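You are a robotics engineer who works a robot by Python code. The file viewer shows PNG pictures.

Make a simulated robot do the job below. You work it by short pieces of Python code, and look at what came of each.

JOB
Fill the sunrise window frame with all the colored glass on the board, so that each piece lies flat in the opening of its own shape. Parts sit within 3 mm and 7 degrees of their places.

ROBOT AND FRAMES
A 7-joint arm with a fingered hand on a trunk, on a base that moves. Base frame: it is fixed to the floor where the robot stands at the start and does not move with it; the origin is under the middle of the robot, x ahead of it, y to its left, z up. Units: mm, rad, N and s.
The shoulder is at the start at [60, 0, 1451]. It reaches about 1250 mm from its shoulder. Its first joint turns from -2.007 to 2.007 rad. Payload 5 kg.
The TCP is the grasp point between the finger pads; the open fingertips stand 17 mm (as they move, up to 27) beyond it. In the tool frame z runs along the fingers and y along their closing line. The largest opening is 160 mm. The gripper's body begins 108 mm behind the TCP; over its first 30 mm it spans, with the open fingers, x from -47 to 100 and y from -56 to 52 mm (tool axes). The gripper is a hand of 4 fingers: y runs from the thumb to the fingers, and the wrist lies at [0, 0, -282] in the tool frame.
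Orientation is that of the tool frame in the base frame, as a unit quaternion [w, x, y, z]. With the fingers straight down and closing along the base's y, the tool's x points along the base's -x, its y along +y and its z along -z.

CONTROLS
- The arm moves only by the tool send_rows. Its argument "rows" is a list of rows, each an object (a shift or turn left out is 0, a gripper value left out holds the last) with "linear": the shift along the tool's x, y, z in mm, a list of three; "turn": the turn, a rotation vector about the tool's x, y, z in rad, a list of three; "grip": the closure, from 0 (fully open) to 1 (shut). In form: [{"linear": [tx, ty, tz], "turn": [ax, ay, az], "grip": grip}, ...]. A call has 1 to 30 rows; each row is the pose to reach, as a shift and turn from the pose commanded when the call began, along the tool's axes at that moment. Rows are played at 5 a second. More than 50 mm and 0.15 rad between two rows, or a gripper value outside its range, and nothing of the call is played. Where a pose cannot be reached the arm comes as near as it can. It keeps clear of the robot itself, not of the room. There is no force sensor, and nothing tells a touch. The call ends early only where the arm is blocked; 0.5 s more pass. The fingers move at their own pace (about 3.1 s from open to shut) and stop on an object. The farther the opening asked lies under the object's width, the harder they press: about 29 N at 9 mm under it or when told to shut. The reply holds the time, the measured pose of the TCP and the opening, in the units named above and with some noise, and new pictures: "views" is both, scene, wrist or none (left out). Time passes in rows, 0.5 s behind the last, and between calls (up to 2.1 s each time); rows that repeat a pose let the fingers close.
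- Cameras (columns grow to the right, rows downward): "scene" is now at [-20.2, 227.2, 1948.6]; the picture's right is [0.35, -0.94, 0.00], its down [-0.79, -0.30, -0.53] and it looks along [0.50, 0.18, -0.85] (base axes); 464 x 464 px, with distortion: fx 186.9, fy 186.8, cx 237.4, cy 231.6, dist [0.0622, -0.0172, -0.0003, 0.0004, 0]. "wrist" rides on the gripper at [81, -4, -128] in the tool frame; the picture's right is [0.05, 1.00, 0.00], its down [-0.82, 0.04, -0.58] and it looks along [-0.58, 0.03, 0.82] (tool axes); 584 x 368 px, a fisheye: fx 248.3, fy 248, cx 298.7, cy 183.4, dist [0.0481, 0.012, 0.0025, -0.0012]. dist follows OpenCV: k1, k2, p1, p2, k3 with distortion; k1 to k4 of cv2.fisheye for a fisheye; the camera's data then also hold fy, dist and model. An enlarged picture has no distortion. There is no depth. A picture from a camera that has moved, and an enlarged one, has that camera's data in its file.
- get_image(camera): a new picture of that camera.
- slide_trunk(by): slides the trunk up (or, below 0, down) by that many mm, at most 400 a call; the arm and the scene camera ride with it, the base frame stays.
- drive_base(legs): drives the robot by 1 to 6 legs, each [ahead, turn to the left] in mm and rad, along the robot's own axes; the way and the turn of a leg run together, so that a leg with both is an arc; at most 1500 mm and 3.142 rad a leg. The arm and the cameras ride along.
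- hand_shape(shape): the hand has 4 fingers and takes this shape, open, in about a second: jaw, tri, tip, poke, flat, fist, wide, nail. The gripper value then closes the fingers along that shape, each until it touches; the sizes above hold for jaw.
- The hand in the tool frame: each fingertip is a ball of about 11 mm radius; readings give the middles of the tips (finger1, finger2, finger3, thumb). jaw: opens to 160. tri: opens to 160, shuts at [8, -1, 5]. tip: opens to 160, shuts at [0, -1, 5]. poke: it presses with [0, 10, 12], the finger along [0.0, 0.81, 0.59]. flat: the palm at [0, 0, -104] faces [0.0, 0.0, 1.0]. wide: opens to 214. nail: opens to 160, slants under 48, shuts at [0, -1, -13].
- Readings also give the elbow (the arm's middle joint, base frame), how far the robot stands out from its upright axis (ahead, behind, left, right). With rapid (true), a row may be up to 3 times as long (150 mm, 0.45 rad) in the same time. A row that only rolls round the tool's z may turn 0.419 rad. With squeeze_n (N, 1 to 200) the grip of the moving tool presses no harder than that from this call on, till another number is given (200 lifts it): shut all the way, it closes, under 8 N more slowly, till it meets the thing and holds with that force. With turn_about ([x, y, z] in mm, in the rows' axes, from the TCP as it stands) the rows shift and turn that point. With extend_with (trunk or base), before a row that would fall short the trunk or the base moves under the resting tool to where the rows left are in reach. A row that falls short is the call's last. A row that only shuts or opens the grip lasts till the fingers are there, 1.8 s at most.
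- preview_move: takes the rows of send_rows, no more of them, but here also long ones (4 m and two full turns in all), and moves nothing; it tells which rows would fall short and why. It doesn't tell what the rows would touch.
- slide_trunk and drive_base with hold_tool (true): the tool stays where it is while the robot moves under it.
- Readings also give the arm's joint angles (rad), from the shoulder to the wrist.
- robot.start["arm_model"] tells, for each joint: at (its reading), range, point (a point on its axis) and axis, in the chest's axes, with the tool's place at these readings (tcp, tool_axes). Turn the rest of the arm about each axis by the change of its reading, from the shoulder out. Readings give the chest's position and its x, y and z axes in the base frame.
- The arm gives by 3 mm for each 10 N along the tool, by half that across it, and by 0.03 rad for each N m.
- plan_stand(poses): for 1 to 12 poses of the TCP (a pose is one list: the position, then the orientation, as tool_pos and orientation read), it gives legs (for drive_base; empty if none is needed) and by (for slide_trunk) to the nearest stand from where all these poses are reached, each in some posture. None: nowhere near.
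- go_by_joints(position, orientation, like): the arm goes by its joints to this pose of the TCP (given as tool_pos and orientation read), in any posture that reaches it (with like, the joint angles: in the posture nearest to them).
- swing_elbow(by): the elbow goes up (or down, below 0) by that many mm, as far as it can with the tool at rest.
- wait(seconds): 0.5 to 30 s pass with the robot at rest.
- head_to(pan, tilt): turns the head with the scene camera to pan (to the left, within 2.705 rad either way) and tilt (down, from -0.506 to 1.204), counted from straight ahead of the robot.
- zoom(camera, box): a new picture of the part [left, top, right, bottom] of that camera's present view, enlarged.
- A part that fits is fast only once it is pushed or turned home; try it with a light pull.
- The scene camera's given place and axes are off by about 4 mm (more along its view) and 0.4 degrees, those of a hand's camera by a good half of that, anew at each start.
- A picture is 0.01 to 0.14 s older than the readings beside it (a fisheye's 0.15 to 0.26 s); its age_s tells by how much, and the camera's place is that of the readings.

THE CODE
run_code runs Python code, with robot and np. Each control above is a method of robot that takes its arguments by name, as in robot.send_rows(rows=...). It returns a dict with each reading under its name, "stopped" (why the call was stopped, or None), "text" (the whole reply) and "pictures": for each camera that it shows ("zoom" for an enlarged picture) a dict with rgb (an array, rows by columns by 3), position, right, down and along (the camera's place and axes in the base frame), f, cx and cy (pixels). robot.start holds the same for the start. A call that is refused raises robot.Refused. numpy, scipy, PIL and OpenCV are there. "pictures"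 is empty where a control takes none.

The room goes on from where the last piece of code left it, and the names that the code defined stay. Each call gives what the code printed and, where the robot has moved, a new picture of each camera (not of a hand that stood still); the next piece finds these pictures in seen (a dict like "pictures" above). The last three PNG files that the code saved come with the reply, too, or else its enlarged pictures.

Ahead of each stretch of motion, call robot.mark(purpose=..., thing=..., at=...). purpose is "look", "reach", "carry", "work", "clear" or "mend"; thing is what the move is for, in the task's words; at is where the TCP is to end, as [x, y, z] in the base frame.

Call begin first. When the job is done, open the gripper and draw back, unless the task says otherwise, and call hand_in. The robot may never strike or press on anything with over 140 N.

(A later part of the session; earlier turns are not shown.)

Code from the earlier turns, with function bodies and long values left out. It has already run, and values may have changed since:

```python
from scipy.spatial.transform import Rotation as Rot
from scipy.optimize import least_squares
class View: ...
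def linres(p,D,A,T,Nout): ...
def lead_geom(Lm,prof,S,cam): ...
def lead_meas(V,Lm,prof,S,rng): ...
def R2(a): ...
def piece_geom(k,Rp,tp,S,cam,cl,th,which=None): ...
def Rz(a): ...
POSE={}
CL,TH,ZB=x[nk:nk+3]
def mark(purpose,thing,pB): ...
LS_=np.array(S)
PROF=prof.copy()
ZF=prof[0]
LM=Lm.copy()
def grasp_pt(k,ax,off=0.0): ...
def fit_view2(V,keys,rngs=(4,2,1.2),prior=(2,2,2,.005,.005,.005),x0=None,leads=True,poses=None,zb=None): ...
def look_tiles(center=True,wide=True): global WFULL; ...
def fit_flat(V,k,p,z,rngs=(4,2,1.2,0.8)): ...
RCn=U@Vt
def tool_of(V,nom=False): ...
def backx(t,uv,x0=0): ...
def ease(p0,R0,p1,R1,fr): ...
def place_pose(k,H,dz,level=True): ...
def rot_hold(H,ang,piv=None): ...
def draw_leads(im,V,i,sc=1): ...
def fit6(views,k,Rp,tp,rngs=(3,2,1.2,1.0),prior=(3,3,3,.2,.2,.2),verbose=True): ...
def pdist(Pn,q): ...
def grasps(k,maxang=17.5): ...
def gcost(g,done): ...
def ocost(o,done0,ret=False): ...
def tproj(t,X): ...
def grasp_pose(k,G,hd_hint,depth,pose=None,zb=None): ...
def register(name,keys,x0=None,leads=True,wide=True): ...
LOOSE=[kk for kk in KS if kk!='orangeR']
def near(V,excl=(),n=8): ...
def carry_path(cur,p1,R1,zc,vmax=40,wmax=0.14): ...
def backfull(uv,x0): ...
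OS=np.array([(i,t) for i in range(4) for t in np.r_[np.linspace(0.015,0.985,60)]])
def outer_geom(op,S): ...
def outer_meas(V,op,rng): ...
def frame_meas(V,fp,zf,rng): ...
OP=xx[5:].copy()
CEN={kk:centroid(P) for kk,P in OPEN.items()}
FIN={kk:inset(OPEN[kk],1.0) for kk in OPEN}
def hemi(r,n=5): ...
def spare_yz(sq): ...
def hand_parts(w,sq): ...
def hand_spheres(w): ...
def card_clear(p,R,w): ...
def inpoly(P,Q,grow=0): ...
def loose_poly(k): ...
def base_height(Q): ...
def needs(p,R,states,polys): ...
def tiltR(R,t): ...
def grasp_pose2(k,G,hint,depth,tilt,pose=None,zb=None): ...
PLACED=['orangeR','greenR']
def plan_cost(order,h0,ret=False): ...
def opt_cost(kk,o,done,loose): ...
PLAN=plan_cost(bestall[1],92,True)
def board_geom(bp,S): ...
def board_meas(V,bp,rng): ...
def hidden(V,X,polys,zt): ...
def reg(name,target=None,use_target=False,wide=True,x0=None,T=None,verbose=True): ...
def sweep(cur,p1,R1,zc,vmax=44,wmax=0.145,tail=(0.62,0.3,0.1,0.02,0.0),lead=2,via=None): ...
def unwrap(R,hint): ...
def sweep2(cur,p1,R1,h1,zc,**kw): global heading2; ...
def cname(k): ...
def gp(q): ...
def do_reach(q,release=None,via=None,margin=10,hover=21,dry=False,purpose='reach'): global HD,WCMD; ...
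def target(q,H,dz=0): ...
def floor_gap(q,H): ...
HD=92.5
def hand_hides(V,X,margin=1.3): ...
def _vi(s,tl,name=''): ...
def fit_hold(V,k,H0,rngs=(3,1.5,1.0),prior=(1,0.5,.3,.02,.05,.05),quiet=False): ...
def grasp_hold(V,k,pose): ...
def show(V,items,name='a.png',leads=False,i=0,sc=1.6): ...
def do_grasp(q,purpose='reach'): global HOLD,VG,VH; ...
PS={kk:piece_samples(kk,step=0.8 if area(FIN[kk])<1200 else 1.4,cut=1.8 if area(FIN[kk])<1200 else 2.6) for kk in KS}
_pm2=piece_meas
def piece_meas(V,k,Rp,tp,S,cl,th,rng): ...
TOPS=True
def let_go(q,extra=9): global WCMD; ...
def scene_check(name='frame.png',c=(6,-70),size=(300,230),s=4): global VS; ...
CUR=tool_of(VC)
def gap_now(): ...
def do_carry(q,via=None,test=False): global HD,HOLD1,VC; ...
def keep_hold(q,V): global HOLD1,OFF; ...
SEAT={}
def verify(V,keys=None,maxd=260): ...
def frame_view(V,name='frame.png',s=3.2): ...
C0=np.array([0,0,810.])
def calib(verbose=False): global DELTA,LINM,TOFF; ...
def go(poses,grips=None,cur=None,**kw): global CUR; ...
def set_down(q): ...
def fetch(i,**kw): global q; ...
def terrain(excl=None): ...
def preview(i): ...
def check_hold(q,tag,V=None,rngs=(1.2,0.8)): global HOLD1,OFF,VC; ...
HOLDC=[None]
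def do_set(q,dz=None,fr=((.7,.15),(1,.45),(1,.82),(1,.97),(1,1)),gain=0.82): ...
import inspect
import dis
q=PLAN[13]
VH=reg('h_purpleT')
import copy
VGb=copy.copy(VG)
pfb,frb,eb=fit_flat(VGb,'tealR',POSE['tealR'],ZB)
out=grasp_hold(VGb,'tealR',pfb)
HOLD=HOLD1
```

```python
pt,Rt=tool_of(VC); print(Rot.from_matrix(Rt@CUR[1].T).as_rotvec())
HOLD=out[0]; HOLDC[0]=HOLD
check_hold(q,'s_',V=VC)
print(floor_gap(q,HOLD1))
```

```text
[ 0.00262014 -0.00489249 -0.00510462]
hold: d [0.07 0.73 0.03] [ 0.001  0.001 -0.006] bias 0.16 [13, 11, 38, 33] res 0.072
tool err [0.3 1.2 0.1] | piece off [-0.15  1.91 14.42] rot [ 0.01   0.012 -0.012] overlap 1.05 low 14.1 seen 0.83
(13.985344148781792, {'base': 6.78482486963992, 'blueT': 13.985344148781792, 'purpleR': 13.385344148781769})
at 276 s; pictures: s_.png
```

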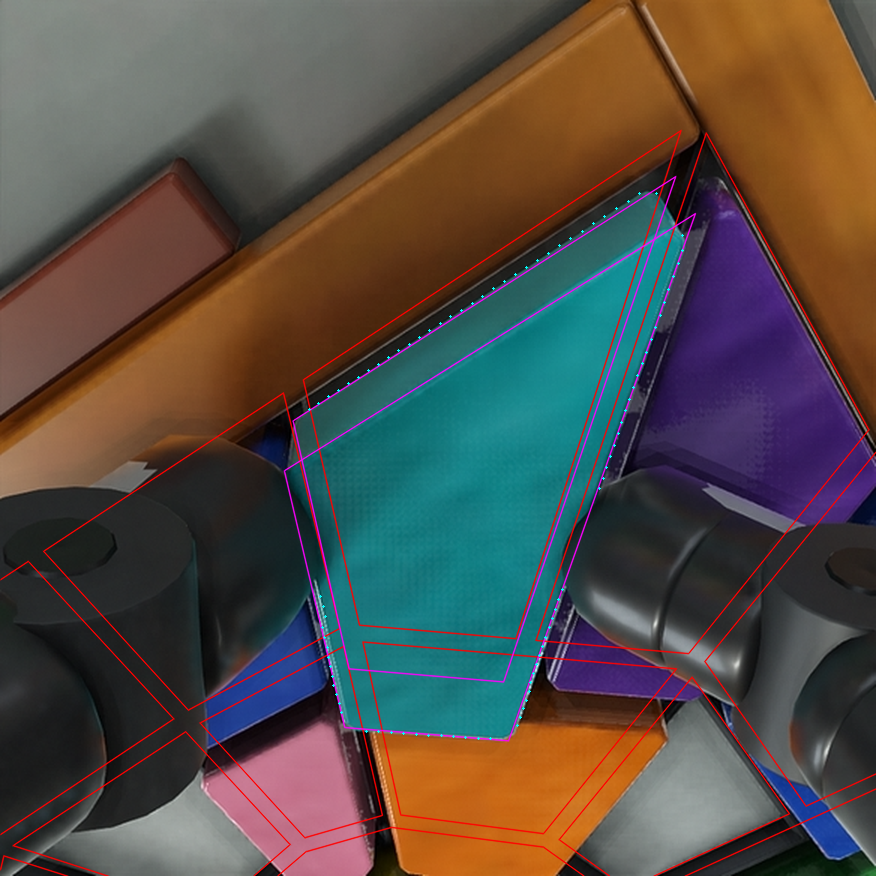

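```python
check_hold(q,'c_',V=VC)
HOLD=HOLD1; HOLDC[0]=HOLD
check_hold(q,'c_',V=VC)
HOLD=HOLD1; HOLDC[0]=HOLD
do_set(q,dz=14.7,fr=((0.6,3.0),(1,2.0),(1,1)),gain=0.9)
print(floor_gap(q,HOLD1))
```

```text
hold: d [ 0.3   0.85 -0.01] [ 0.013 -0.011 -0.002] bias 0.08 [13, 11, 38, 33] res 0.057
tool err [0.3 1.2 0.1] | piece off [-0.06  2.06 14.43] rot [ 0.009  0.029 -0.01 ] overlap 1.19 low 13.4 seen 0.83
hold: d [ 0.13  0.08 -0.  ] [ 0.009 -0.009  0.004] bias 0.04 [13, 11, 38, 33] res 0.049
tool err [0.3 1.2 0.1] | piece off [-0.06  2.1  14.43] rot [ 0.007  0.041 -0.014] overlap 1.27 low 12.9 seen 0.83
set tealR dz 14.7
t 276.6 rows 3 open 30.8 spare [101.0, 2.3] j [-0.26, 1.08, -0.45, 1.92, 1.16, 0.46, 1.1] 
s_tealR dc [-0.2  0.9  1.1] [ 0.006  0.001 -0.003] greenL:9/0.01 leads:89/0.04 frame:99/0.09
hold: d [ 0.02 -0.29  0.01] [ 0.    -0.     0.001] bias 0.03 [13, 11, 38, 33] res 0.04
tool err [-0.4  0.9 -0.7] | piece off [-0.71  1.39 14.03] rot [ 0.01   0.051 -0.004] overlap 0.43 low 12.2 seen 0.83
(14.003313195628834, {'base': 6.802793916486962, 'blueT': 14.003313195628834, 'purpleR': 13.403313195628812})
at 277 s; pictures: scene, wrist, c_.png, s_.png
```

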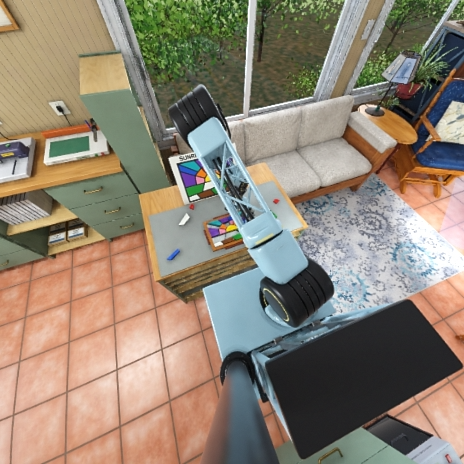

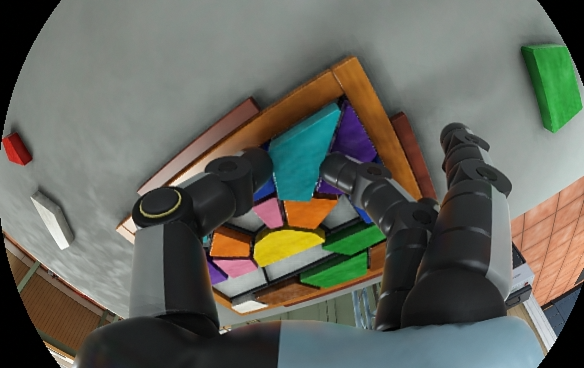

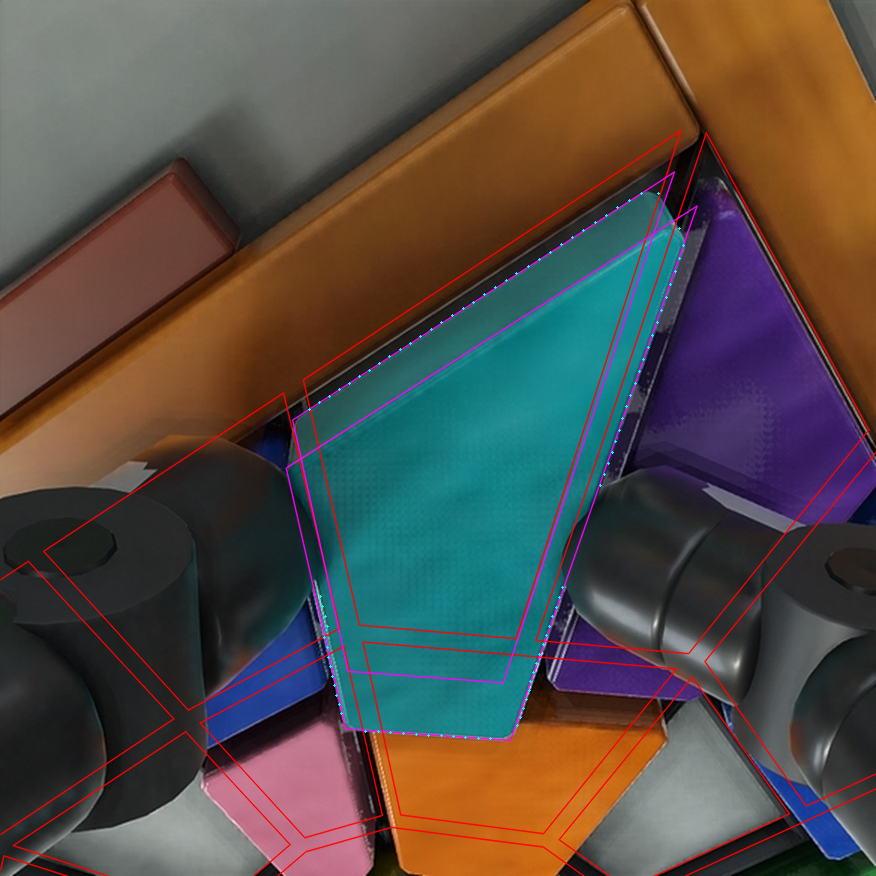

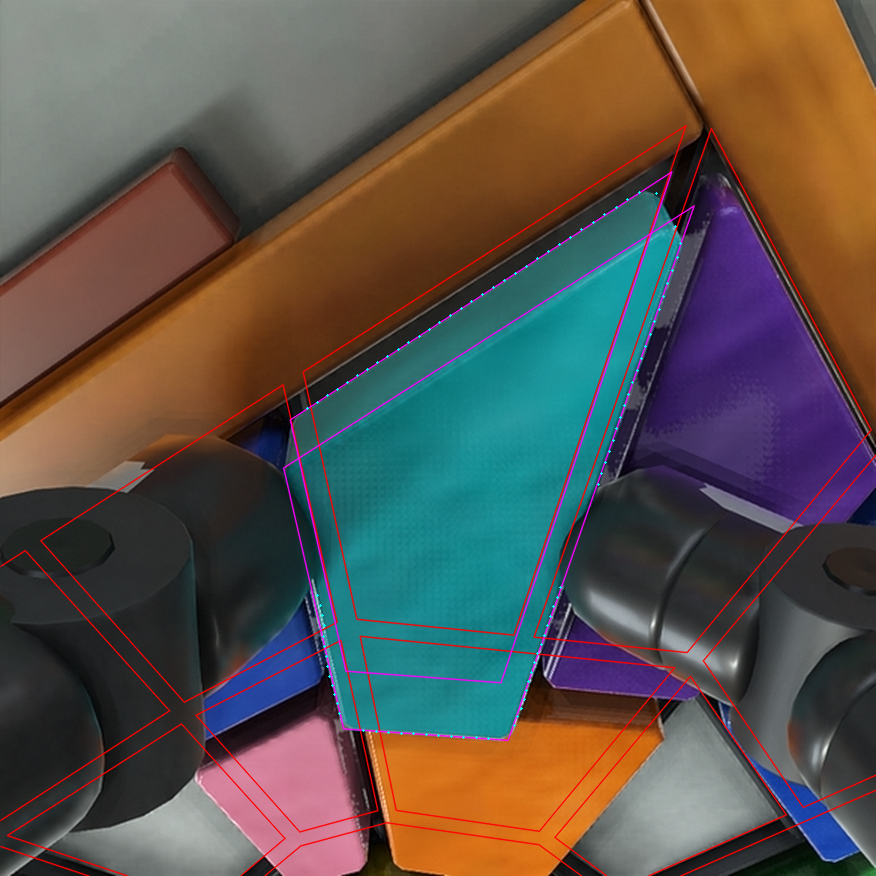

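```python
p1=CUR[0]+np.array([0.0,-0.6,1.2])
go([(p1,CUR[1])],cur=CUR) if False else None
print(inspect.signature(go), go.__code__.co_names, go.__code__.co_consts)
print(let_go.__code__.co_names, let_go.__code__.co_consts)
```

```text
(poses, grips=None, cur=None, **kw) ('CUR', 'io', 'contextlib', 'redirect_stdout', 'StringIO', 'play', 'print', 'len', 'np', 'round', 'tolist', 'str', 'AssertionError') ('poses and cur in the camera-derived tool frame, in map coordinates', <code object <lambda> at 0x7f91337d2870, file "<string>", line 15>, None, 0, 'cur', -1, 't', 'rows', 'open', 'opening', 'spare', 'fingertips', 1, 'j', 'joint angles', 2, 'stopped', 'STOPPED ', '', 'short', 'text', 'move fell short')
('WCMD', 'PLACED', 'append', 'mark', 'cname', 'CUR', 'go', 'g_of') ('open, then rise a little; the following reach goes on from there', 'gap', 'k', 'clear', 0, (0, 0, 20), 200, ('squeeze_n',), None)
at 277 s; pictures: none, as the robot has not moved
```

```python
p1=CUR[0]+np.array([0.0,-0.5,1.3])
go([(p1,CUR[1])],cur=CUR)
HOLD=HOLD1; HOLDC[0]=HOLD
check_hold(q,'s_')
```

```text
t 276.8 rows 1 open 30.2 spare [101.0, 2.3] j [-0.26, 1.08, -0.45, 1.92, 1.16, 0.46, 1.11] 
s_tealR dc [ 0.   0.3 -0.6] [ 0.001  0.001 -0.002] leads:97/0.04 frame:91/0.08
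hold: d [ 0.03 -0.04  0.02] [0.001 0.    0.   ] bias 0.01 [13, 11, 38, 33] res 0.042
tool err [-0.1 -0.  -3.3] | piece off [-0.48 -0.14 12.71] rot [ 0.004  0.051 -0.002] overlap -0.57 low 10.7 seen 0.83
at 277 s; pictures: scene, wrist, s_.png
```

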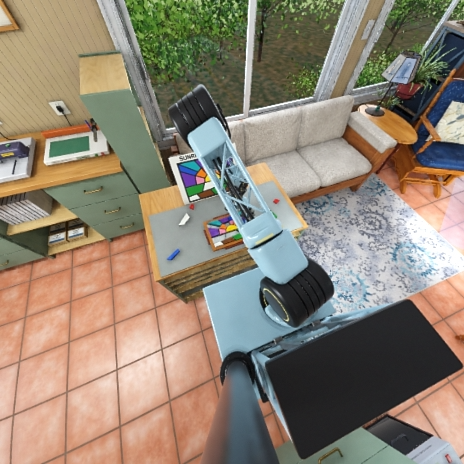

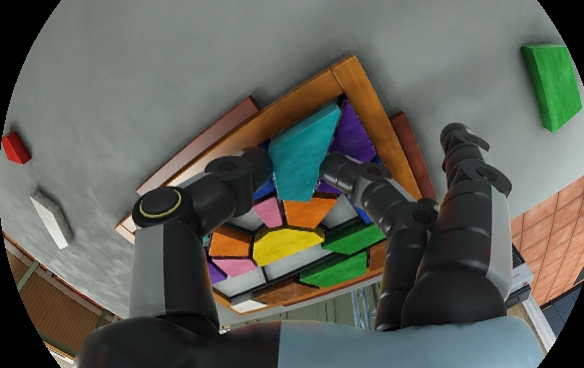

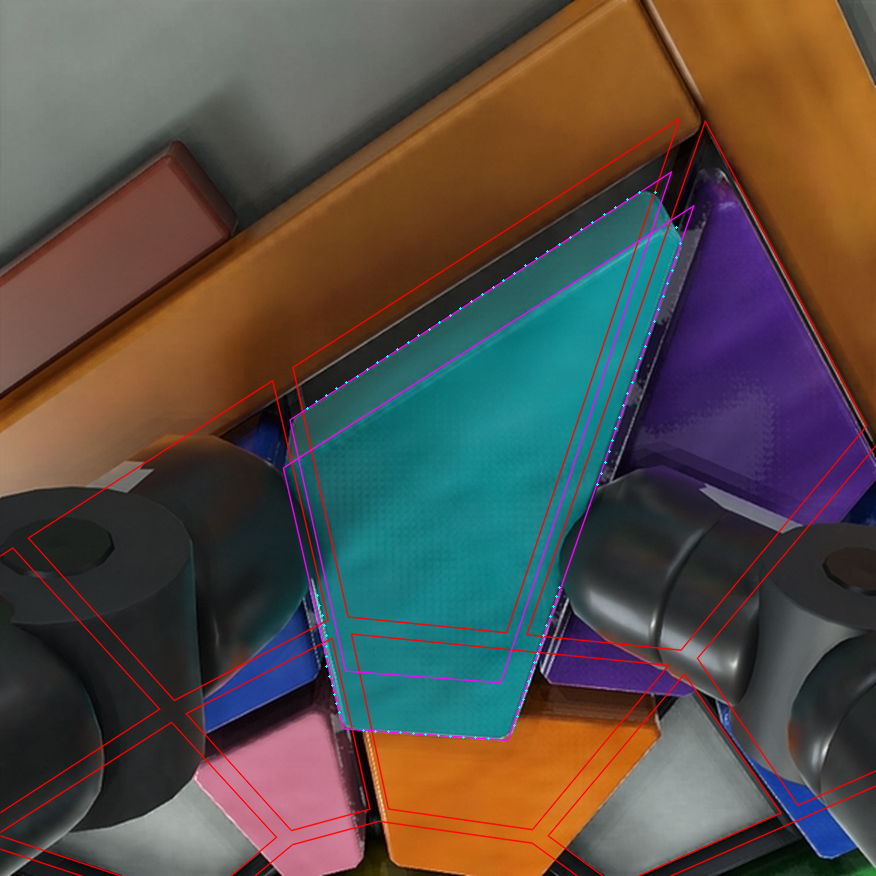

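```python
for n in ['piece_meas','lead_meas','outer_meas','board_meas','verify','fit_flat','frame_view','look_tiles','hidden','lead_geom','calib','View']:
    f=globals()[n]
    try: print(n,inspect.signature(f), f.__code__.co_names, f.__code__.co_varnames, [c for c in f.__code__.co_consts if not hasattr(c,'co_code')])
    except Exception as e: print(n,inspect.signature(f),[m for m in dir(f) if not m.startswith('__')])
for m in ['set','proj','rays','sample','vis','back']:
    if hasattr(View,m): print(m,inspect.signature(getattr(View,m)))
print({k:np.round(v,2).tolist() if not isinstance(v,list) else len(v) for k,v in SEAT.items()})
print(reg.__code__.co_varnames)
```

```text
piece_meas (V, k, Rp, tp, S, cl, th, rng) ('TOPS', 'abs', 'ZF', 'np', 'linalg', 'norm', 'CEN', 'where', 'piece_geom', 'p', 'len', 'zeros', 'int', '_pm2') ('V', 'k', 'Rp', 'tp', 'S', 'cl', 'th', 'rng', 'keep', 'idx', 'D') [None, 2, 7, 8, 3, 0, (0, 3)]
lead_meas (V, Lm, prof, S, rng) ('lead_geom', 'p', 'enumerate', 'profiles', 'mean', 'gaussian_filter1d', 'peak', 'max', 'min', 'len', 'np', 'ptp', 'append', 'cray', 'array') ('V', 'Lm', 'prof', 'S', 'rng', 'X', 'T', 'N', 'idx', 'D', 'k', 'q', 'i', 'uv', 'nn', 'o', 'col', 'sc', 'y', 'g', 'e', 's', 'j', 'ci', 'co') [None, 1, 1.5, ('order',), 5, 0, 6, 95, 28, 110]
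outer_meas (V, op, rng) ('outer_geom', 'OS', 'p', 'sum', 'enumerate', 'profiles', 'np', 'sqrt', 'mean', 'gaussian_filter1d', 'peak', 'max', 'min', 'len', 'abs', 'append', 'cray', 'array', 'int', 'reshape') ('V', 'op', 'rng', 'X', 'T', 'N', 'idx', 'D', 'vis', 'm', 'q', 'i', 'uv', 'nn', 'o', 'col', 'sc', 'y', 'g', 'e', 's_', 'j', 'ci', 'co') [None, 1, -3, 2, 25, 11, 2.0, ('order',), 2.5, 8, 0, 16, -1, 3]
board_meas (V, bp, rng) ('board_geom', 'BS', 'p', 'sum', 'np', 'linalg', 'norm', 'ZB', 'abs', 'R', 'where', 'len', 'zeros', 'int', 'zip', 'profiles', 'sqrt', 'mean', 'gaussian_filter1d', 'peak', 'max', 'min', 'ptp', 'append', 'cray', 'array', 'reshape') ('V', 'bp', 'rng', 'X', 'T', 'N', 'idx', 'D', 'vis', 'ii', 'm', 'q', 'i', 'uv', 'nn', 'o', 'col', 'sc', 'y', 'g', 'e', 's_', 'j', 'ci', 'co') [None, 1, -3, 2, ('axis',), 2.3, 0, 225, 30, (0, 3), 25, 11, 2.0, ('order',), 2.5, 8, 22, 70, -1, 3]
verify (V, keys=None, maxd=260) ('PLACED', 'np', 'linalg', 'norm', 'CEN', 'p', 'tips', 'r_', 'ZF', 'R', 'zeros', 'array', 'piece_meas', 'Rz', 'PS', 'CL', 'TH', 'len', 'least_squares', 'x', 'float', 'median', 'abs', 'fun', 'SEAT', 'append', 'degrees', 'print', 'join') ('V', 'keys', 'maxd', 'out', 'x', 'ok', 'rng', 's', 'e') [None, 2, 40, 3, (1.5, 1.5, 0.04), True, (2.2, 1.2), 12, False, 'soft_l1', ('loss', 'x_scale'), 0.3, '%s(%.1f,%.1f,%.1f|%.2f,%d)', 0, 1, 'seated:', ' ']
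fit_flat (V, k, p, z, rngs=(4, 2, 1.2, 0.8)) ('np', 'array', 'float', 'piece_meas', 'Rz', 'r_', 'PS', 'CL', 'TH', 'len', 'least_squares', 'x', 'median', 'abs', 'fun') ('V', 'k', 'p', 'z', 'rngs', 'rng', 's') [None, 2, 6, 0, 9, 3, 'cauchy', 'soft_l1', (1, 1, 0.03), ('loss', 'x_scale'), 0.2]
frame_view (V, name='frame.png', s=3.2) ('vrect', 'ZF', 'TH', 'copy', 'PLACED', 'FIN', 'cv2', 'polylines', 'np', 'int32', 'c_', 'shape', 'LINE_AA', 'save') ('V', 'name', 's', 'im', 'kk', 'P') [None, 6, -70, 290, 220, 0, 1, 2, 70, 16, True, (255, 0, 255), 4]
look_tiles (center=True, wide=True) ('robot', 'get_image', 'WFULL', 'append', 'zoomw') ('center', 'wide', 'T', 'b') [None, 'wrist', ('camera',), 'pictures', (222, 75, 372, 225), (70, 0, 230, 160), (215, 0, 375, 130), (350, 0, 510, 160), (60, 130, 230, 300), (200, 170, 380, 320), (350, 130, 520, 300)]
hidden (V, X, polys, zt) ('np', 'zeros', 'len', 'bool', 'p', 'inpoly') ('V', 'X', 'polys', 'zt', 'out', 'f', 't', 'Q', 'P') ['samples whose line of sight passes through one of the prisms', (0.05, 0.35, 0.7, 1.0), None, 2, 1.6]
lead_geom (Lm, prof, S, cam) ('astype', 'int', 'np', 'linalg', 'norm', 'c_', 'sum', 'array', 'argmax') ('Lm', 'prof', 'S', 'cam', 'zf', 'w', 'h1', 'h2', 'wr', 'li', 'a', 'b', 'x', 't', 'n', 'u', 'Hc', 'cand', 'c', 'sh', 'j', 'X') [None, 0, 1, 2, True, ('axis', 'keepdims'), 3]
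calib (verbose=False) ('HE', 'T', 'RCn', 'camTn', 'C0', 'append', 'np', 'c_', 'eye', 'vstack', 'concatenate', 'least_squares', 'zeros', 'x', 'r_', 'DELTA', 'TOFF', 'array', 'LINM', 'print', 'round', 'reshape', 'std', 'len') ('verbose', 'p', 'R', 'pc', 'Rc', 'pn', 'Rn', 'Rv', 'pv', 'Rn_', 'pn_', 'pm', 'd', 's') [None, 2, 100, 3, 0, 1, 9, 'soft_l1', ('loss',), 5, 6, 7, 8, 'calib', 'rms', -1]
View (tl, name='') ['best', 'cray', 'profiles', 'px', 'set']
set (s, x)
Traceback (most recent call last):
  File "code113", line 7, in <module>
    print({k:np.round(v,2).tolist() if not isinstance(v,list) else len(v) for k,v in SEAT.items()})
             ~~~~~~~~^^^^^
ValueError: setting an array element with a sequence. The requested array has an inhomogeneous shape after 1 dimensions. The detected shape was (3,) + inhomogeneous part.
at 277 s; pictures: none, as the robot has not moved
```

```python
print(SEAT)
print(TOPS if 'TOPS' in globals() else None)
V=VC
o=piece_meas(V,'orangeR',np.eye(3),np.r_[CEN['orangeR'],ZF],PS['orangeR'],CL,TH,2.2)
print(type(o),len(o),[np.shape(a) for a in o]); print([a[:2] for a in o])
print(np.shape(PS['orangeR']), PS['orangeR'][:3], CL)
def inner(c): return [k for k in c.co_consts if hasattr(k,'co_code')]
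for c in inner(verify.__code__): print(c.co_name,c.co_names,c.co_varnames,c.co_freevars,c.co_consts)
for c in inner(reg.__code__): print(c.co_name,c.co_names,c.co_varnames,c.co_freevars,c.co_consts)
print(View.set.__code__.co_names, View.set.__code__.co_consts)
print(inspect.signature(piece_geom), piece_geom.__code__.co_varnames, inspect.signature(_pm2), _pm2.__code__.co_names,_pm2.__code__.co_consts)
```

```text
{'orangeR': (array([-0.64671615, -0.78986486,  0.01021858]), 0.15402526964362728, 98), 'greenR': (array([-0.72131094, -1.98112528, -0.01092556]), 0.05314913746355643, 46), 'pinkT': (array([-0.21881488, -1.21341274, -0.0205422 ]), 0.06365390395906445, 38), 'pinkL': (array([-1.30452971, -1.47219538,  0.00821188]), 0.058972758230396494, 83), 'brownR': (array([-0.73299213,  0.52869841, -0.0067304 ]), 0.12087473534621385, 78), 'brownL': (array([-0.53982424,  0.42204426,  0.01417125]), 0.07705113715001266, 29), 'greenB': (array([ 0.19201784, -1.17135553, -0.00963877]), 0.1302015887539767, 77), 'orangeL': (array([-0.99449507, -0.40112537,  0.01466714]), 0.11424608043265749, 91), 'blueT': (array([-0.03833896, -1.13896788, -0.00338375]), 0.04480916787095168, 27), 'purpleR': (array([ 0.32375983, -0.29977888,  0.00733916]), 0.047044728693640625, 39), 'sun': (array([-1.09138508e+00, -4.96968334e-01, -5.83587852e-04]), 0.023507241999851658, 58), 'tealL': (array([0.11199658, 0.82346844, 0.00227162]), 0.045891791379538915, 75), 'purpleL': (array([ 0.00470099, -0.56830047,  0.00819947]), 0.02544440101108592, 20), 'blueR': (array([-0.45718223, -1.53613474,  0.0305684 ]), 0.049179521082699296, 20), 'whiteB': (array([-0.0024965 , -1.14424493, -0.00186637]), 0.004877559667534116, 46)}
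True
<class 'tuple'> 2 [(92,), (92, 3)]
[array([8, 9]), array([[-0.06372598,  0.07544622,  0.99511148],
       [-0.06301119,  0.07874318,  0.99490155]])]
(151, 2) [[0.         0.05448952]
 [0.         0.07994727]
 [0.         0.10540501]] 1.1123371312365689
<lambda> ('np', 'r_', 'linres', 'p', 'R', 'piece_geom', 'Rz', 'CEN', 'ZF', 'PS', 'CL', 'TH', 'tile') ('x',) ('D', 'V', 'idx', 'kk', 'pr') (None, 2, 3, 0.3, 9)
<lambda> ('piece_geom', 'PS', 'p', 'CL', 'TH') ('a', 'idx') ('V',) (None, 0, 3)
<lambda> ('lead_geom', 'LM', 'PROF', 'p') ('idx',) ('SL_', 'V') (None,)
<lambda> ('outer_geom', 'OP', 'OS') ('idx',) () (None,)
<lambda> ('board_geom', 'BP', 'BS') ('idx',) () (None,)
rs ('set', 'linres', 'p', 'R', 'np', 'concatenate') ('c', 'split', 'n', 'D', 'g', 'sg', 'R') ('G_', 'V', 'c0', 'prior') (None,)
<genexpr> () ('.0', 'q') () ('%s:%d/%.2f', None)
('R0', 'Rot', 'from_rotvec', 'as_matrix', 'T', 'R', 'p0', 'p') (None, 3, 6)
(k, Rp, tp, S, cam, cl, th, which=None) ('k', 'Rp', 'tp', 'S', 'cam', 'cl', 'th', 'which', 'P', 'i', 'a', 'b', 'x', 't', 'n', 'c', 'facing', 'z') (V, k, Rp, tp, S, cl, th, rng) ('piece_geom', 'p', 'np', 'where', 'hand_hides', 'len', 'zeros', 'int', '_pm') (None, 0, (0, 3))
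at 277 s; pictures: none, as the robot has not moved
```

```python
def compact(c):
    out=[]
    for ins in dis.get_instructions(c):
        if ins.opname in('RESUME','PUSH_NULL','COPY_FREE_VARS'): continue
        out.append((ins.argrepr or ins.opname+(':%s'%ins.arg if ins.arg is not None else '')).replace(' + NULL|self','').replace(' + NULL',''))
    return ' '.join(out)
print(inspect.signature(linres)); print(compact(linres.__code__))
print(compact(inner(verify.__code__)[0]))
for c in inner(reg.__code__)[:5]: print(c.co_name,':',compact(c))
print(compact(piece_meas.__code__))
print(compact(View.set.__code__))
```

```text
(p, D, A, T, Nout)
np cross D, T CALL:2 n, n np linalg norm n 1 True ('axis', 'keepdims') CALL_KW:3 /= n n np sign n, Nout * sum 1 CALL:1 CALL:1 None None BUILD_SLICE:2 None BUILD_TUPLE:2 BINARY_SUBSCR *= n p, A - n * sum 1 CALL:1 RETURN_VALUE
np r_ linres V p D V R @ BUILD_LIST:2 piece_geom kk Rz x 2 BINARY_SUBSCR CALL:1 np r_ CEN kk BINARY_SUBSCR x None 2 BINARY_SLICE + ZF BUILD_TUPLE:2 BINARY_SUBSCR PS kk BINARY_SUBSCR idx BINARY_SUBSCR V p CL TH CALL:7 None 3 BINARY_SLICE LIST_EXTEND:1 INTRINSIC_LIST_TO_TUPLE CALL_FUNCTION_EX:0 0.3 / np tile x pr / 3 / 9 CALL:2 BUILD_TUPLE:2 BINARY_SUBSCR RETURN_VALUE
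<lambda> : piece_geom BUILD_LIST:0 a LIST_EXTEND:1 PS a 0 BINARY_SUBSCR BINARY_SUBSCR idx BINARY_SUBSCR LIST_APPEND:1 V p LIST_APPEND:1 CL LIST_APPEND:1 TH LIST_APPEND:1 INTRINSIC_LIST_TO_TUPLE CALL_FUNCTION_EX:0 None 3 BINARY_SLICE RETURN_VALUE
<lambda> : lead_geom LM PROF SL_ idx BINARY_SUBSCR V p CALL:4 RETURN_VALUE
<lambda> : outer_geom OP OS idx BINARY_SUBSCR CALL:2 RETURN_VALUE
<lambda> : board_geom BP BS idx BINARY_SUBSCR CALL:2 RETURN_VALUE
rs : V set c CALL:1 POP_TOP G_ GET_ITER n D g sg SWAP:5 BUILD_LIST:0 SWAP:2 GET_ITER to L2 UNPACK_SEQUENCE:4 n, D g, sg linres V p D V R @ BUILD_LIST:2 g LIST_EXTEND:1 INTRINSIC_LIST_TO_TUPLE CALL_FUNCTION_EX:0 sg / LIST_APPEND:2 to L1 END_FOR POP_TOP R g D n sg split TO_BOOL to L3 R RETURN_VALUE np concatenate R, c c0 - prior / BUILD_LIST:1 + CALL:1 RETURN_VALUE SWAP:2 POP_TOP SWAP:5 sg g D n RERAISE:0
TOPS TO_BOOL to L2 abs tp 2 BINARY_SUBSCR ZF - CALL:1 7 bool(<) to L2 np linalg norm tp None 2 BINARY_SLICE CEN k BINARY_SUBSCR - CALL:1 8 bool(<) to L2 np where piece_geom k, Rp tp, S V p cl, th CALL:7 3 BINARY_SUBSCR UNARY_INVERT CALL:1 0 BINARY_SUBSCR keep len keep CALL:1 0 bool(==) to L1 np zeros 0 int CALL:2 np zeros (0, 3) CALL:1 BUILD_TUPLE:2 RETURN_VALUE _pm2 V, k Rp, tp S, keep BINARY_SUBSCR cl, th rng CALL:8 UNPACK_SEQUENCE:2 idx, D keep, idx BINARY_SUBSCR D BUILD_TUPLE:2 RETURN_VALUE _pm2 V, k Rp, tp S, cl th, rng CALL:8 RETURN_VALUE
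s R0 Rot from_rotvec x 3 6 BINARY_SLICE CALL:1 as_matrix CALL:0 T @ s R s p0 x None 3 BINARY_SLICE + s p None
at 277 s; pictures: none, as the robot has not moved
```

```python
print(compact(reg.__code__))
```

```text
G_ SL_ V c0 prior View T COPY:1 TO_BOOL to L1 POP_TOP look_tiles wide ('wide',) CALL_KW:1 name CALL:2 V V R0 T RCn @ Rn x0 to L2 np r_ Rn DELTA @ TOFF + LINM V p0 C0 - @ + 0 0 0 BUILD_TUPLE:4 BINARY_SUBSCR to L3 np array x0 CALL:1 c0 c0 copy CALL:0 c np array BUILD_LIST:0 (1.5, 1.5, 1.2, 0.004, 0.004, 0.004) LIST_EXTEND:1 CALL:1 prior V set c CALL:1 POP_TOP LOOSE GET_ITER kk SWAP:2 BUILD_LIST:0 SWAP:2 GET_ITER to L9 kk, kk target bool(!=) to L5 use_target TO_BOOL to L5 to L4 np linalg norm POSE kk BINARY_SUBSCR None 2 BINARY_SLICE V p None 2 BINARY_SLICE - CALL:1 360 bool(<) to L6 to L4 np r_ POSE kk BINARY_SUBSCR None 2 BINARY_SLICE ZB BUILD_TUPLE:2 BINARY_SUBSCR V p - V R 2 BINARY_SUBSCR @ 50 bool(>) to L7 to L4 kk, target bool(==) to L8 kk startswith 'white' CALL:1 TO_BOOL to L8 to L4 kk LIST_APPEND:2 to L4 END_FOR POP_TOP keys kk PLACED GET_ITER kk SWAP:2 BUILD_LIST:0 SWAP:2 GET_ITER to L11 kk FIN kk BINARY_SUBSCR LIST_APPEND:2 to L10 END_FOR POP_TOP polys kk lead_geom LM PROF LS_ V p CALL:4 UNPACK_SEQUENCE:3 X, T_ N, X V p - V R 2 BINARY_SUBSCR @ 30 > np linalg norm X V p - None None BUILD_SLICE:2 None 2 BUILD_SLICE:2 BUILD_TUPLE:2 BINARY_SUBSCR 1 ('axis',) CALL_KW:2 300 < & ok polys TO_BOOL to L12 ok hidden V X, polys ZF TH + CALL:4 UNARY_INVERT hidden V X, N 2 * + polys ZF TH + CALL:4 UNARY_INVERT & &= ok LS_ ok BINARY_SUBSCR SL_ SL_ np random RandomState 0 CALL:1 permutation len SL_ CALL:1 CALL:1 None 450 BINARY_SLICE BINARY_SUBSCR SL_ (4, 2.2, 1.3, 0.9) GET_ITER EXTENDED_ARG:1 to L26 rng V set c CALL:1 POP_TOP BUILD_LIST:0 M keys GET_ITER to L16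 kk POSE kk BINARY_SUBSCR p kk Rz p 2 BINARY_SUBSCR CALL:1 np r_ p None 2 BINARY_SLICE ZB BUILD_TUPLE:2 BINARY_SUBSCR BUILD_TUPLE:3 a piece_meas V BUILD_LIST:1 a LIST_EXTEND:1 PS kk BINARY_SUBSCR LIST_APPEND:1 CL LIST_APPEND:1 TH LIST_APPEND:1 rng LIST_APPEND:1 INTRINSIC_LIST_TO_TUPLE CALL_FUNCTION_EX:0 UNPACK_SEQUENCE:2 idx D len idx CALL:1 8 bool(>) to L15 to L14 M append kk D a idx BUILD_TUPLE:2 V BUILD_TUPLE:1 <code object <lambda> at 0x7f91330db730, file "<string>", line 13> MAKE_FUNCTION closure defaults 0.2 BUILD_TUPLE:4 CALL:1 POP_TOP to L14 END_FOR POP_TOP len SL_ CALL:1 TO_BOOL to L17 lead_meas V LM PROF SL_ min rng 2.5 CALL:2 CALL:5 UNPACK_SEQUENCE:2 idx D len idx CALL:1 5 bool(>) to L17 M append 'leads' D idx BUILD_TUPLE:1 SL_ V BUILD_TUPLE:2 <code object <lambda> at 0x7f91330df510, file "<string>", line 16> MAKE_FUNCTION closure defaults 0.15 BUILD_TUPLE:4 CALL:1 POP_TOP outer_meas V OP rng CALL:3 UNPACK_SEQUENCE:2 idx D len idx CALL:1 5 bool(>) to L18 M append 'frame' D idx BUILD_TUPLE:1 <code object <lambda> at 0x7f9132d5bd30, file "<string>", line 18> MAKE_FUNCTION defaults 0.2 BUILD_TUPLE:4 CALL:1 POP_TOP board_meas V BP rng CALL:3 UNPACK_SEQUENCE:2 idx D len idx CALL:1 5 bool(>) to L19 M append 'board' D idx BUILD_TUPLE:1 <code object <lambda> at 0x7f91304f8030, file "<string>", line 20> MAKE_FUNCTION defaults 0.7 BUILD_TUPLE:4 CALL:1 POP_TOP M GET_ITER n D f sg SWAP:5 BUILD_LIST:0 SWAP:2 GET_ITER to L21 UNPACK_SEQUENCE:4 n D f sg n D f CALL:0 sg BUILD_TUPLE:4 LIST_APPEND:2 to L20 END_FOR POP_TOP SWAP:5 sg f D n G_ (False,) G_ V c0 prior BUILD_TUPLE:4 <code object rs at 0x7f9132d4ceb0, file "<string>", line 22> MAKE_FUNCTION closure defaults rs least_squares rs c rng 3 bool(<) to L22 'cauchy' to L23 'soft_l1' prior rng 2 bool(>) to L24 2 to L25 1 ('loss',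 'x_scale', 'f_scale') CALL_KW:5 s s x c EXTENDED_ARG:1 to L13 END_FOR POP_TOP rs c True CALL:2 R V set c CALL:1 POP_TOP zip G_ R CALL:2 GET_ITER m r SWAP:3 BUILD_LIST:0 SWAP:2 GET_ITER to L28 UNPACK_SEQUENCE:2 m r m 0 BINARY_SUBSCR len r CALL:1 float np round np median np abs r CALL:1 CALL:1 m 3 BINARY_SUBSCR * 2 CALL:2 CALL:1 BUILD_TUPLE:3 LIST_APPEND:2 to L27 END_FOR POP_TOP SWAP:3 r m V q verbose TO_BOOL to L29 print name 'dc' np round c None 3 BINARY_SLICE c0 None 3 BINARY_SLICE - 1 CALL:2 np round c 3 None BINARY_SLICE 3 CALL:2 ' ' join <code object <genexpr> at 0x7f91304f8130, file "<string>", line 27> MAKE_FUNCTION V q GET_ITER CALL:0 CALL:1 CALL:5 POP_TOP V q GET_ITER q SWAP:2 BUILD_LIST:0 SWAP:2 GET_ITER to L36 q q 2 BINARY_SUBSCR 0.5 bool(>) to L31 to L30 q 0 BINARY_SUBSCR 'board' bool(!=) to L32 to L30 q 1 BINARY_SUBSCR q 0 BINARY_SUBSCR PS CONTAINS_OP:0 to L33 0.55 len PS q 0 BINARY_SUBSCR BINARY_SUBSCR CALL:1 * to L34 25 bool(>) to L35 to L30 q 0 BINARY_SUBSCR LIST_APPEND:2 to L30 END_FOR POP_TOP SWAP:2 q V bad x0 to L37 T to L37 HE append tool_B LAST CALL:1 V p copy CALL:0 V R copy CALL:0 V p0 V R0 BUILD_TUPLE:5 CALL:1 POP_TOP V RETURN_VALUE SWAP:2 POP_TOP SWAP:2 kk RERAISE:0 SWAP:2 POP_TOP SWAP:2 kk RERAISE:0 SWAP:2 POP_TOP SWAP:5 sg f D n RERAISE:0 SWAP:2 POP_TOP SWAP:3 r m RERAISE:0 SWAP:2 POP_TOP SWAP:2 q RERAISE:0
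at 277 s; pictures: none, as the robot has not moved
```

```python
reg1=reg
PM={k:np.zeros(3) for k in FIN}; DT=[0.9]
def c_of(V): return np.r_[V.p-V.p0, Rot.from_matrix(V.R.T@V.R0).as_rotvec()]
def c0_of(V):
    Rn=V.R0.T@RCn
    return np.r_[Rn@DELTA+TOFF+LINM@(V.p0-C0),0,0,0]
def gather(V,rng,PMx,dT,target=None,skip=()):
    G=[]
    for kk in LOOSE:
        if kk==target or kk.startswith('white') and False: continue
        if np.linalg.norm(POSE[kk][:2]-V.p[:2])>300 or (np.r_[POSE[kk][:2],ZB]-V.p)@V.R[2]<50: continue
        a=(kk,Rz(POSE[kk][2]),np.r_[POSE[kk][:2],ZB])
        idx,D=piece_meas(V,*a,PS[kk],CL,TH,rng)
        if len(idx)>8: G.append((kk,D,piece_geom(*a,PS[kk][idx],V.p,CL,TH)[:3],0.6))
    X,T_,N=lead_geom(LM,PROF,LS_,V.p)
    ok=((X-V.p)@V.R[2]>30)&(np.linalg.norm((X-V.p)[:,:2],axis=1)<300)
    polys=[FIN[kk] for kk in PLACED]
    ok&=~hidden(V,X,polys,ZF+TH+1)&~hidden(V,X+N*2,polys,ZF+TH+1)
    S_=LS_[ok]
    if len(S_):
        idx,D=lead_meas(V,LM,PROF,S_,min(rng,2.5))
        if len(idx)>5: G.append(('leads',D,lead_geom(LM,PROF,S_[idx],V.p),0.2))
    idx,D=outer_meas(V,OP,rng)
    if len(idx)>5: G.append(('frame',D,outer_geom(OP,OS[idx]),0.25))
    P=[]
    for kk in PLACED:
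        if kk in skip: continue
        if np.linalg.norm(CEN[kk]-V.p[:2])>260 or (np.r_[CEN[kk],ZF]-V.p)@V.R[2]<40: continue
        x=PMx[kk]
        idx,D=piece_meas(V,kk,Rz(x[2]),np.r_[CEN[kk]+x[:2],ZF+dT],PS[kk],CL,TH,rng)
        if len(idx)>10: P.append((kk,D,idx))
    return G,P
def bundle(Vs,rngs=(2.2,1.3,0.9),sp=0.55,sT=0.5,prior=(1.2,1.2,0.9,0.003,0.003,0.003),commit=False,skip=(),verbose=True):
    cs=[c_of(V) for V in Vs]; c0s=[c0_of(V) for V in Vs]; prior=np.array(prior)
    PMx={k:v.copy() for k,v in PM.items()}; dT=DT[0]
    for rng in rngs:
        for V,c in zip(Vs,cs): V.set(c)
        GP=[gather(V,rng,PMx,dT,skip=getattr(V,'absent',())+tuple(skip)) for V in Vs]
        ks=sorted({p[0] for g,P in GP for p in P}); n=len(Vs)
        x0=np.r_[np.concatenate(cs),dT,np.concatenate([PMx[k] for k in ks]) if ks else []]
        sc=np.r_[np.tile(prior,n),sT,np.tile([sp,sp,sp/45],len(ks))]
        m0=np.r_[np.concatenate(c0s),DT[0],np.concatenate([PM[k] for k in ks]) if ks else []]
        def rs(x,split=False):
            R=[];names=[]
            for i,(V,(G,P)) in enumerate(zip(Vs,GP)):
                V.set(x[6*i:6*i+6])
                for nm,D,g,sg in G: R.append(linres(V.p,D@V.R,*g)/sg); names.append((i,nm,sg))
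                for kk,D,idx in P:
                    j=6*n+1+3*ks.index(kk); y=x[j:j+3]
                    R.append(linres(V.p,D@V.R,*piece_geom(kk,Rz(y[2]),np.r_[CEN[kk]+y[:2],ZF+x[6*n]],PS[kk][idx],V.p,CL,TH)[:3])/0.3); names.append((i,kk,0.3))
            if split: return names,R
            r=np.concatenate(R); r=np.sign(r)*np.sqrt(np.log1p(r*r))*0.45   # correlated samples count less
            return np.r_[r,(x-m0)/sc]
        s=least_squares(rs,x0,x_scale=sc,max_nfev=25)
        cs=[s.x[6*i:6*i+6] for i in range(n)]; dT=s.x[6*n]
        for j,k in enumerate(ks): PMx[k]=s.x[6*n+1+3*j:6*n+4+3*j]
    names,R=rs(s.x,True); cov=np.linalg.inv(s.jac.T@s.jac)
    if verbose:
        for i,V in enumerate(Vs):
            print(V.name,'dc',np.round(cs[i][:3]-c0s[i][:3],1),np.round(cs[i][3:],3),'sd',np.round(np.sqrt(np.diag(cov))[6*i:6*i+3],2),' '.join('%s:%d/%.2f'%(nm,len(r),np.median(abs(r))*sg) for (ii,nm,sg),r in zip(names,R) if ii==i))
        print('dT %.2f'%dT,' '.join('%s(%.1f,%.1f,%.1f)'%(k,PMx[k][0],PMx[k][1],np.degrees(PMx[k][2])) for k in ks))
    if commit: PM.update(PMx); DT[0]=dT
    return PMx,dT
c_before=c_of(VC); VC.set(c_before); print(c_before-c0_of(VC))
V2=reg1('s2_tealR'); V3=reg1('s3_tealR')
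bundle([VC,V2,V3])
for V in (VC,V2,V3): check_hold(q,'s_',V=V)
```

```text
[ 0.04874427  0.32997155 -0.63341714  0.00069419  0.00141009 -0.00183601]
s2_tealR dc [ 0.   0.3 -0.7] [ 0.001  0.001 -0.002] leads:97/0.04 frame:89/0.08
s3_tealR dc [ 0.   0.3 -0.6] [ 0.001  0.001 -0.002] leads:97/0.04 frame:93/0.08
s_tealR dc [-0.4  0.6 -0.1] [ 0.002  0.    -0.001] sd [0.26 0.25 0.32] leads:86/0.06 frame:90/0.09 orangeR:94/0.09 greenR:45/0.06 pinkT:38/0.09 pinkL:83/0.04 greenB:77/0.09 orangeL:81/0.14 blueT:22/0.04 purpleR:42/0.06 sun:69/0.06 blueR:13/0.14 purpleL:17/0.03
s2_tealR dc [-0.4  0.6 -0.1] [ 0.002  0.    -0.001] sd [0.26 0.25 0.32] leads:86/0.06 frame:89/0.08 orangeR:94/0.09 greenR:45/0.05 pinkT:38/0.09 pinkL:83/0.04 greenB:77/0.09 orangeL:81/0.13 blueT:22/0.04 purpleR:42/0.07 sun:69/0.05 blueR:13/0.14 purpleL:17/0.03
s3_tealR dc [-0.4  0.6 -0.1] [ 0.002  0.    -0.001] sd [0.26 0.25 0.32] leads:85/0.06 frame:93/0.08 orangeR:94/0.10 greenR:45/0.06 pinkT:38/0.09 pinkL:83/0.04 greenB:77/0.08 orangeL:81/0.14 blueT:22/0.04 purpleR:42/0.06 sun:69/0.05 blueR:13/0.15 purpleL:17/0.03
dT 0.97 blueR(-0.1,-0.5,0.4) blueT(-0.0,-0.7,-0.2) greenB(0.4,0.5,-0.4) greenR(-0.3,-0.6,-0.3) orangeL(0.4,0.4,0.6) orangeR(-0.2,0.2,0.4) pinkL(-0.0,-0.4,0.3) pinkT(0.5,-0.5,-0.6) purpleL(-0.0,0.5,0.1) purpleR(0.0,0.7,0.3) sun(0.0,0.6,-0.0)
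hold: d [ 0.03 -0.04  0.02] [0.001 0.    0.   ] bias 0.01 [13, 11, 38, 33] res 0.042
tool err [-0.3  0.3 -2.9] | piece off [-0.68  0.21 13.14] rot [ 0.005  0.05  -0.001] overlap -0.29 low 11.2 seen 0.83
hold: d [ 0.03 -0.04  0.02] [0.001 0.    0.   ] bias 0.01 [13, 11, 38, 33] res 0.04
tool err [-0.3  0.3 -2.9] | piece off [-0.68  0.2  13.14] rot [ 0.005  0.05  -0.001] overlap -0.3 low 11.2 seen 0.83
hold: d [ 0.03 -0.04  0.02] [0.001 0.    0.   ] bias 0.01 [13, 11, 38, 33] res 0.041
tool err [-0.3  0.3 -2.9] | piece off [-0.68  0.2  13.14] rot [ 0.005  0.05  -0.001] overlap -0.3 low 11.2 seen 0.83
at 277 s; pictures: s_.png
```

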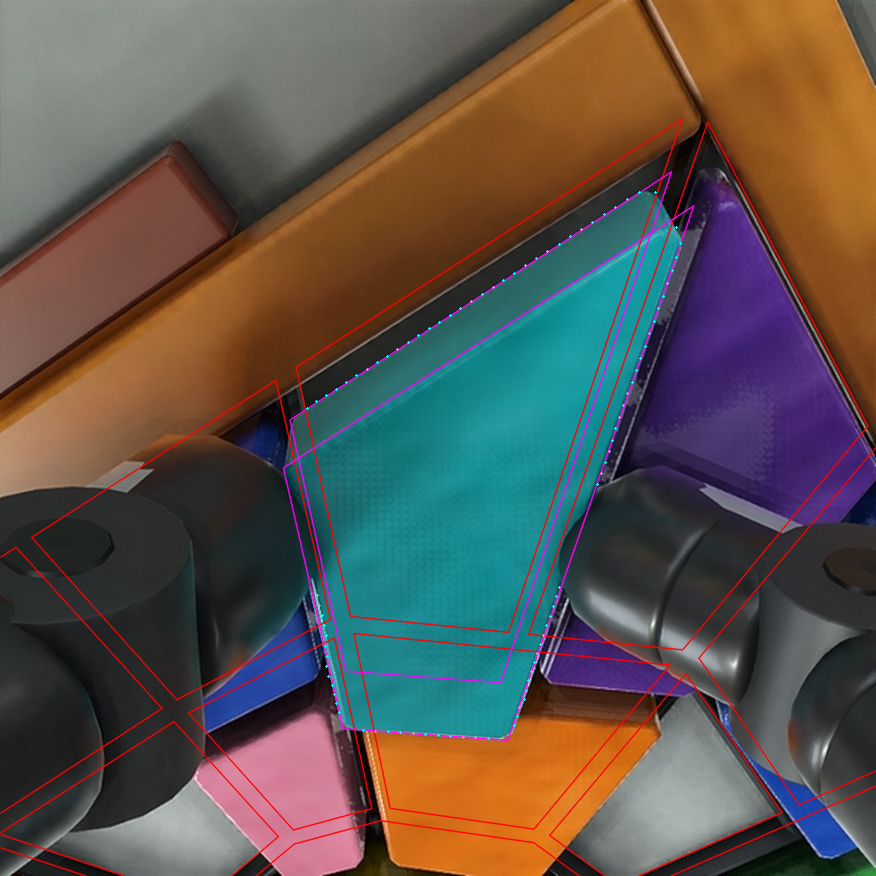

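```python
PMx,dT=bundle([VC],commit=True,verbose=False)
let_go(q)
VA=reg1('a_tealR'); bundle([VA])
show(VA,[('tealR',np.eye(3),np.r_[CEN['tealR'],ZF+DT[0]])],'a.png',leads=False,sc=1.5)
```

```text
t 278.3 rows 1 open 40.7 spare [101.0, 2.3] j [-0.26, 1.08, -0.45, 1.92, 1.15, 0.46, 1.11] 
a_tealR dc [ 0.2 -0.8  1.7] [ 0.004 -0.001  0.001] greenL:15/0.01 leads:94/0.05 frame:102/0.07
a_tealR dc [ 0.3 -0.6  0.6] [-0.    -0.001  0.001] sd [0.28 0.31 0.37] greenL:11/0.44 leads:83/0.05 frame:102/0.09 orangeR:100/0.09 greenR:48/0.06 pinkT:38/0.08 pinkL:83/0.04 greenB:77/0.09 orangeL:91/0.13 blueT:26/0.05 purpleR:44/0.06 sun:69/0.05 blueR:26/0.15 purpleL:19/0.02 tealR:81/0.08
dT 0.96 blueR(-0.3,-0.5,0.6) blueT(-0.0,-0.6,-0.2) greenB(0.5,0.4,-0.4) greenR(-0.3,-0.7,-0.2) orangeL(0.3,0.5,0.7) orangeR(-0.3,0.2,0.4) pinkL(-0.0,-0.4,0.3) pinkT(0.4,-0.5,-0.5) purpleL(-0.0,0.5,0.2) purpleR(0.1,0.7,0.3) sun(0.0,0.6,0.0) tealR(-0.3,-0.3,-0.9)
at 278 s; pictures: scene, wrist, a.png
```

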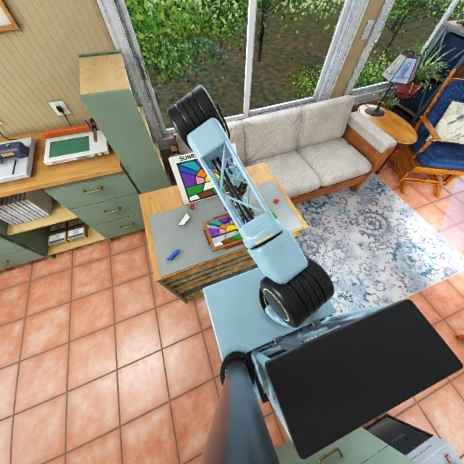

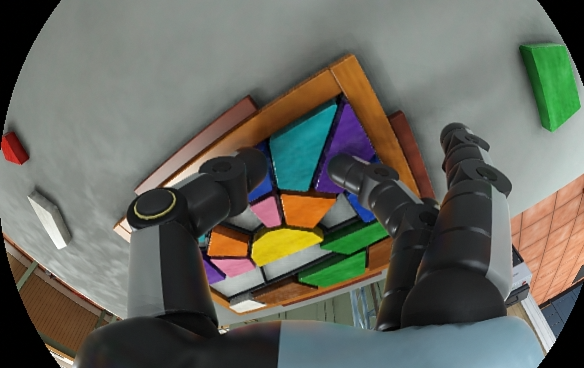

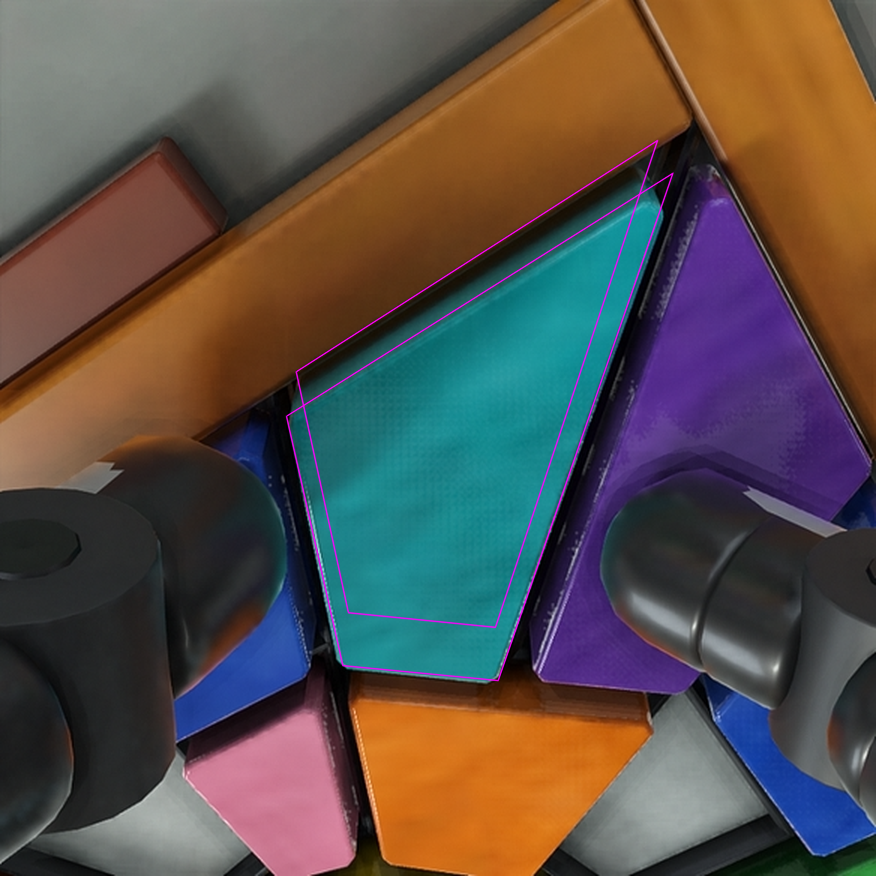

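```python
bundle([VA],commit=True,verbose=False)
LASTDC=[np.zeros(6)]
def reg(name,target=None,**kw):
    V=reg1(name,target,**kw) if target is not None else reg1(name,**kw)
    c0=c0_of(V); d=c_of(V)-c0
    near=name[:2] in('c_','s_','a_')
    if near:
        if np.abs(d[3:]).max()>0.007: V.set(c0)
        bundle([V],skip=(q['k'],) if name[:2]!='a_' else ())
    elif np.abs(d[3:]).max()>0.007 or np.abs(d[:3]).max()>3.5:
        V.set(c0+(LASTDC[0] if name[:2]=='g_' else 0)); print('  registration wild: prior used'); V.bad=[]
    LASTDC[0]=c_of(V)-c0
    return V
preview(15); do_reach(PLAN[15],dry=True); print(POSE['redR'],POSE['whiteM'],POSE['blueL'],POSE['greenL'],POSE['redT'],HD)
```

```text
redR pick open {'base': 0.3} squeezed {'base': 0.2} card 9
reach redR rows 15 hd -37 w 33.1 card 7.7 {'base': 0.3}
[-168.75773037  183.09770295    3.84838345] [-237.91893804   96.51772047    3.86558195] [-354.06260991 -116.41973937    1.10661299] [300.05771534 -61.45666025   1.77416336] [385.16492656  25.80307566   3.54009304] -36.039105918587865
at 278 s; pictures: none, as the robot has not moved
```

```python
q=PLAN[15]; q['depth']=9.2
do_reach(q,margin=9)
VH=reg('h_redR','redR')
pt,Rt=tool_of(VH); res=fit_flat(VH,'redR',POSE['redR'],ZB); print(pt-CUR[0], res, POSE['redR'])
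show(VH,[('redR',Rz(res[0][2]),np.r_[res[0][:2],ZB])],'hover.png',sc=1.2)
```

```text
reach redR rows 15 hd -36 w 32.1 card 7.9 {'base': 0.1}
t 282.2 rows 15 open 30.8 spare [125.5, -15.1] j [-0.61, 1.32, -0.64, 1.31, 0.92, 0.84, 1.88] 
h_redR dc [0. 0. 0.] [0. 0. 0.] 
[-1.20445079 -1.46310811 -4.57150759] (array([-169.7263586 ,  182.5722927 ,    3.84620253]), 1.0, 0.10135098408822785) [-168.75773037  183.09770295    3.84838345]
at 282 s; pictures: scene, wrist, hover.png
```

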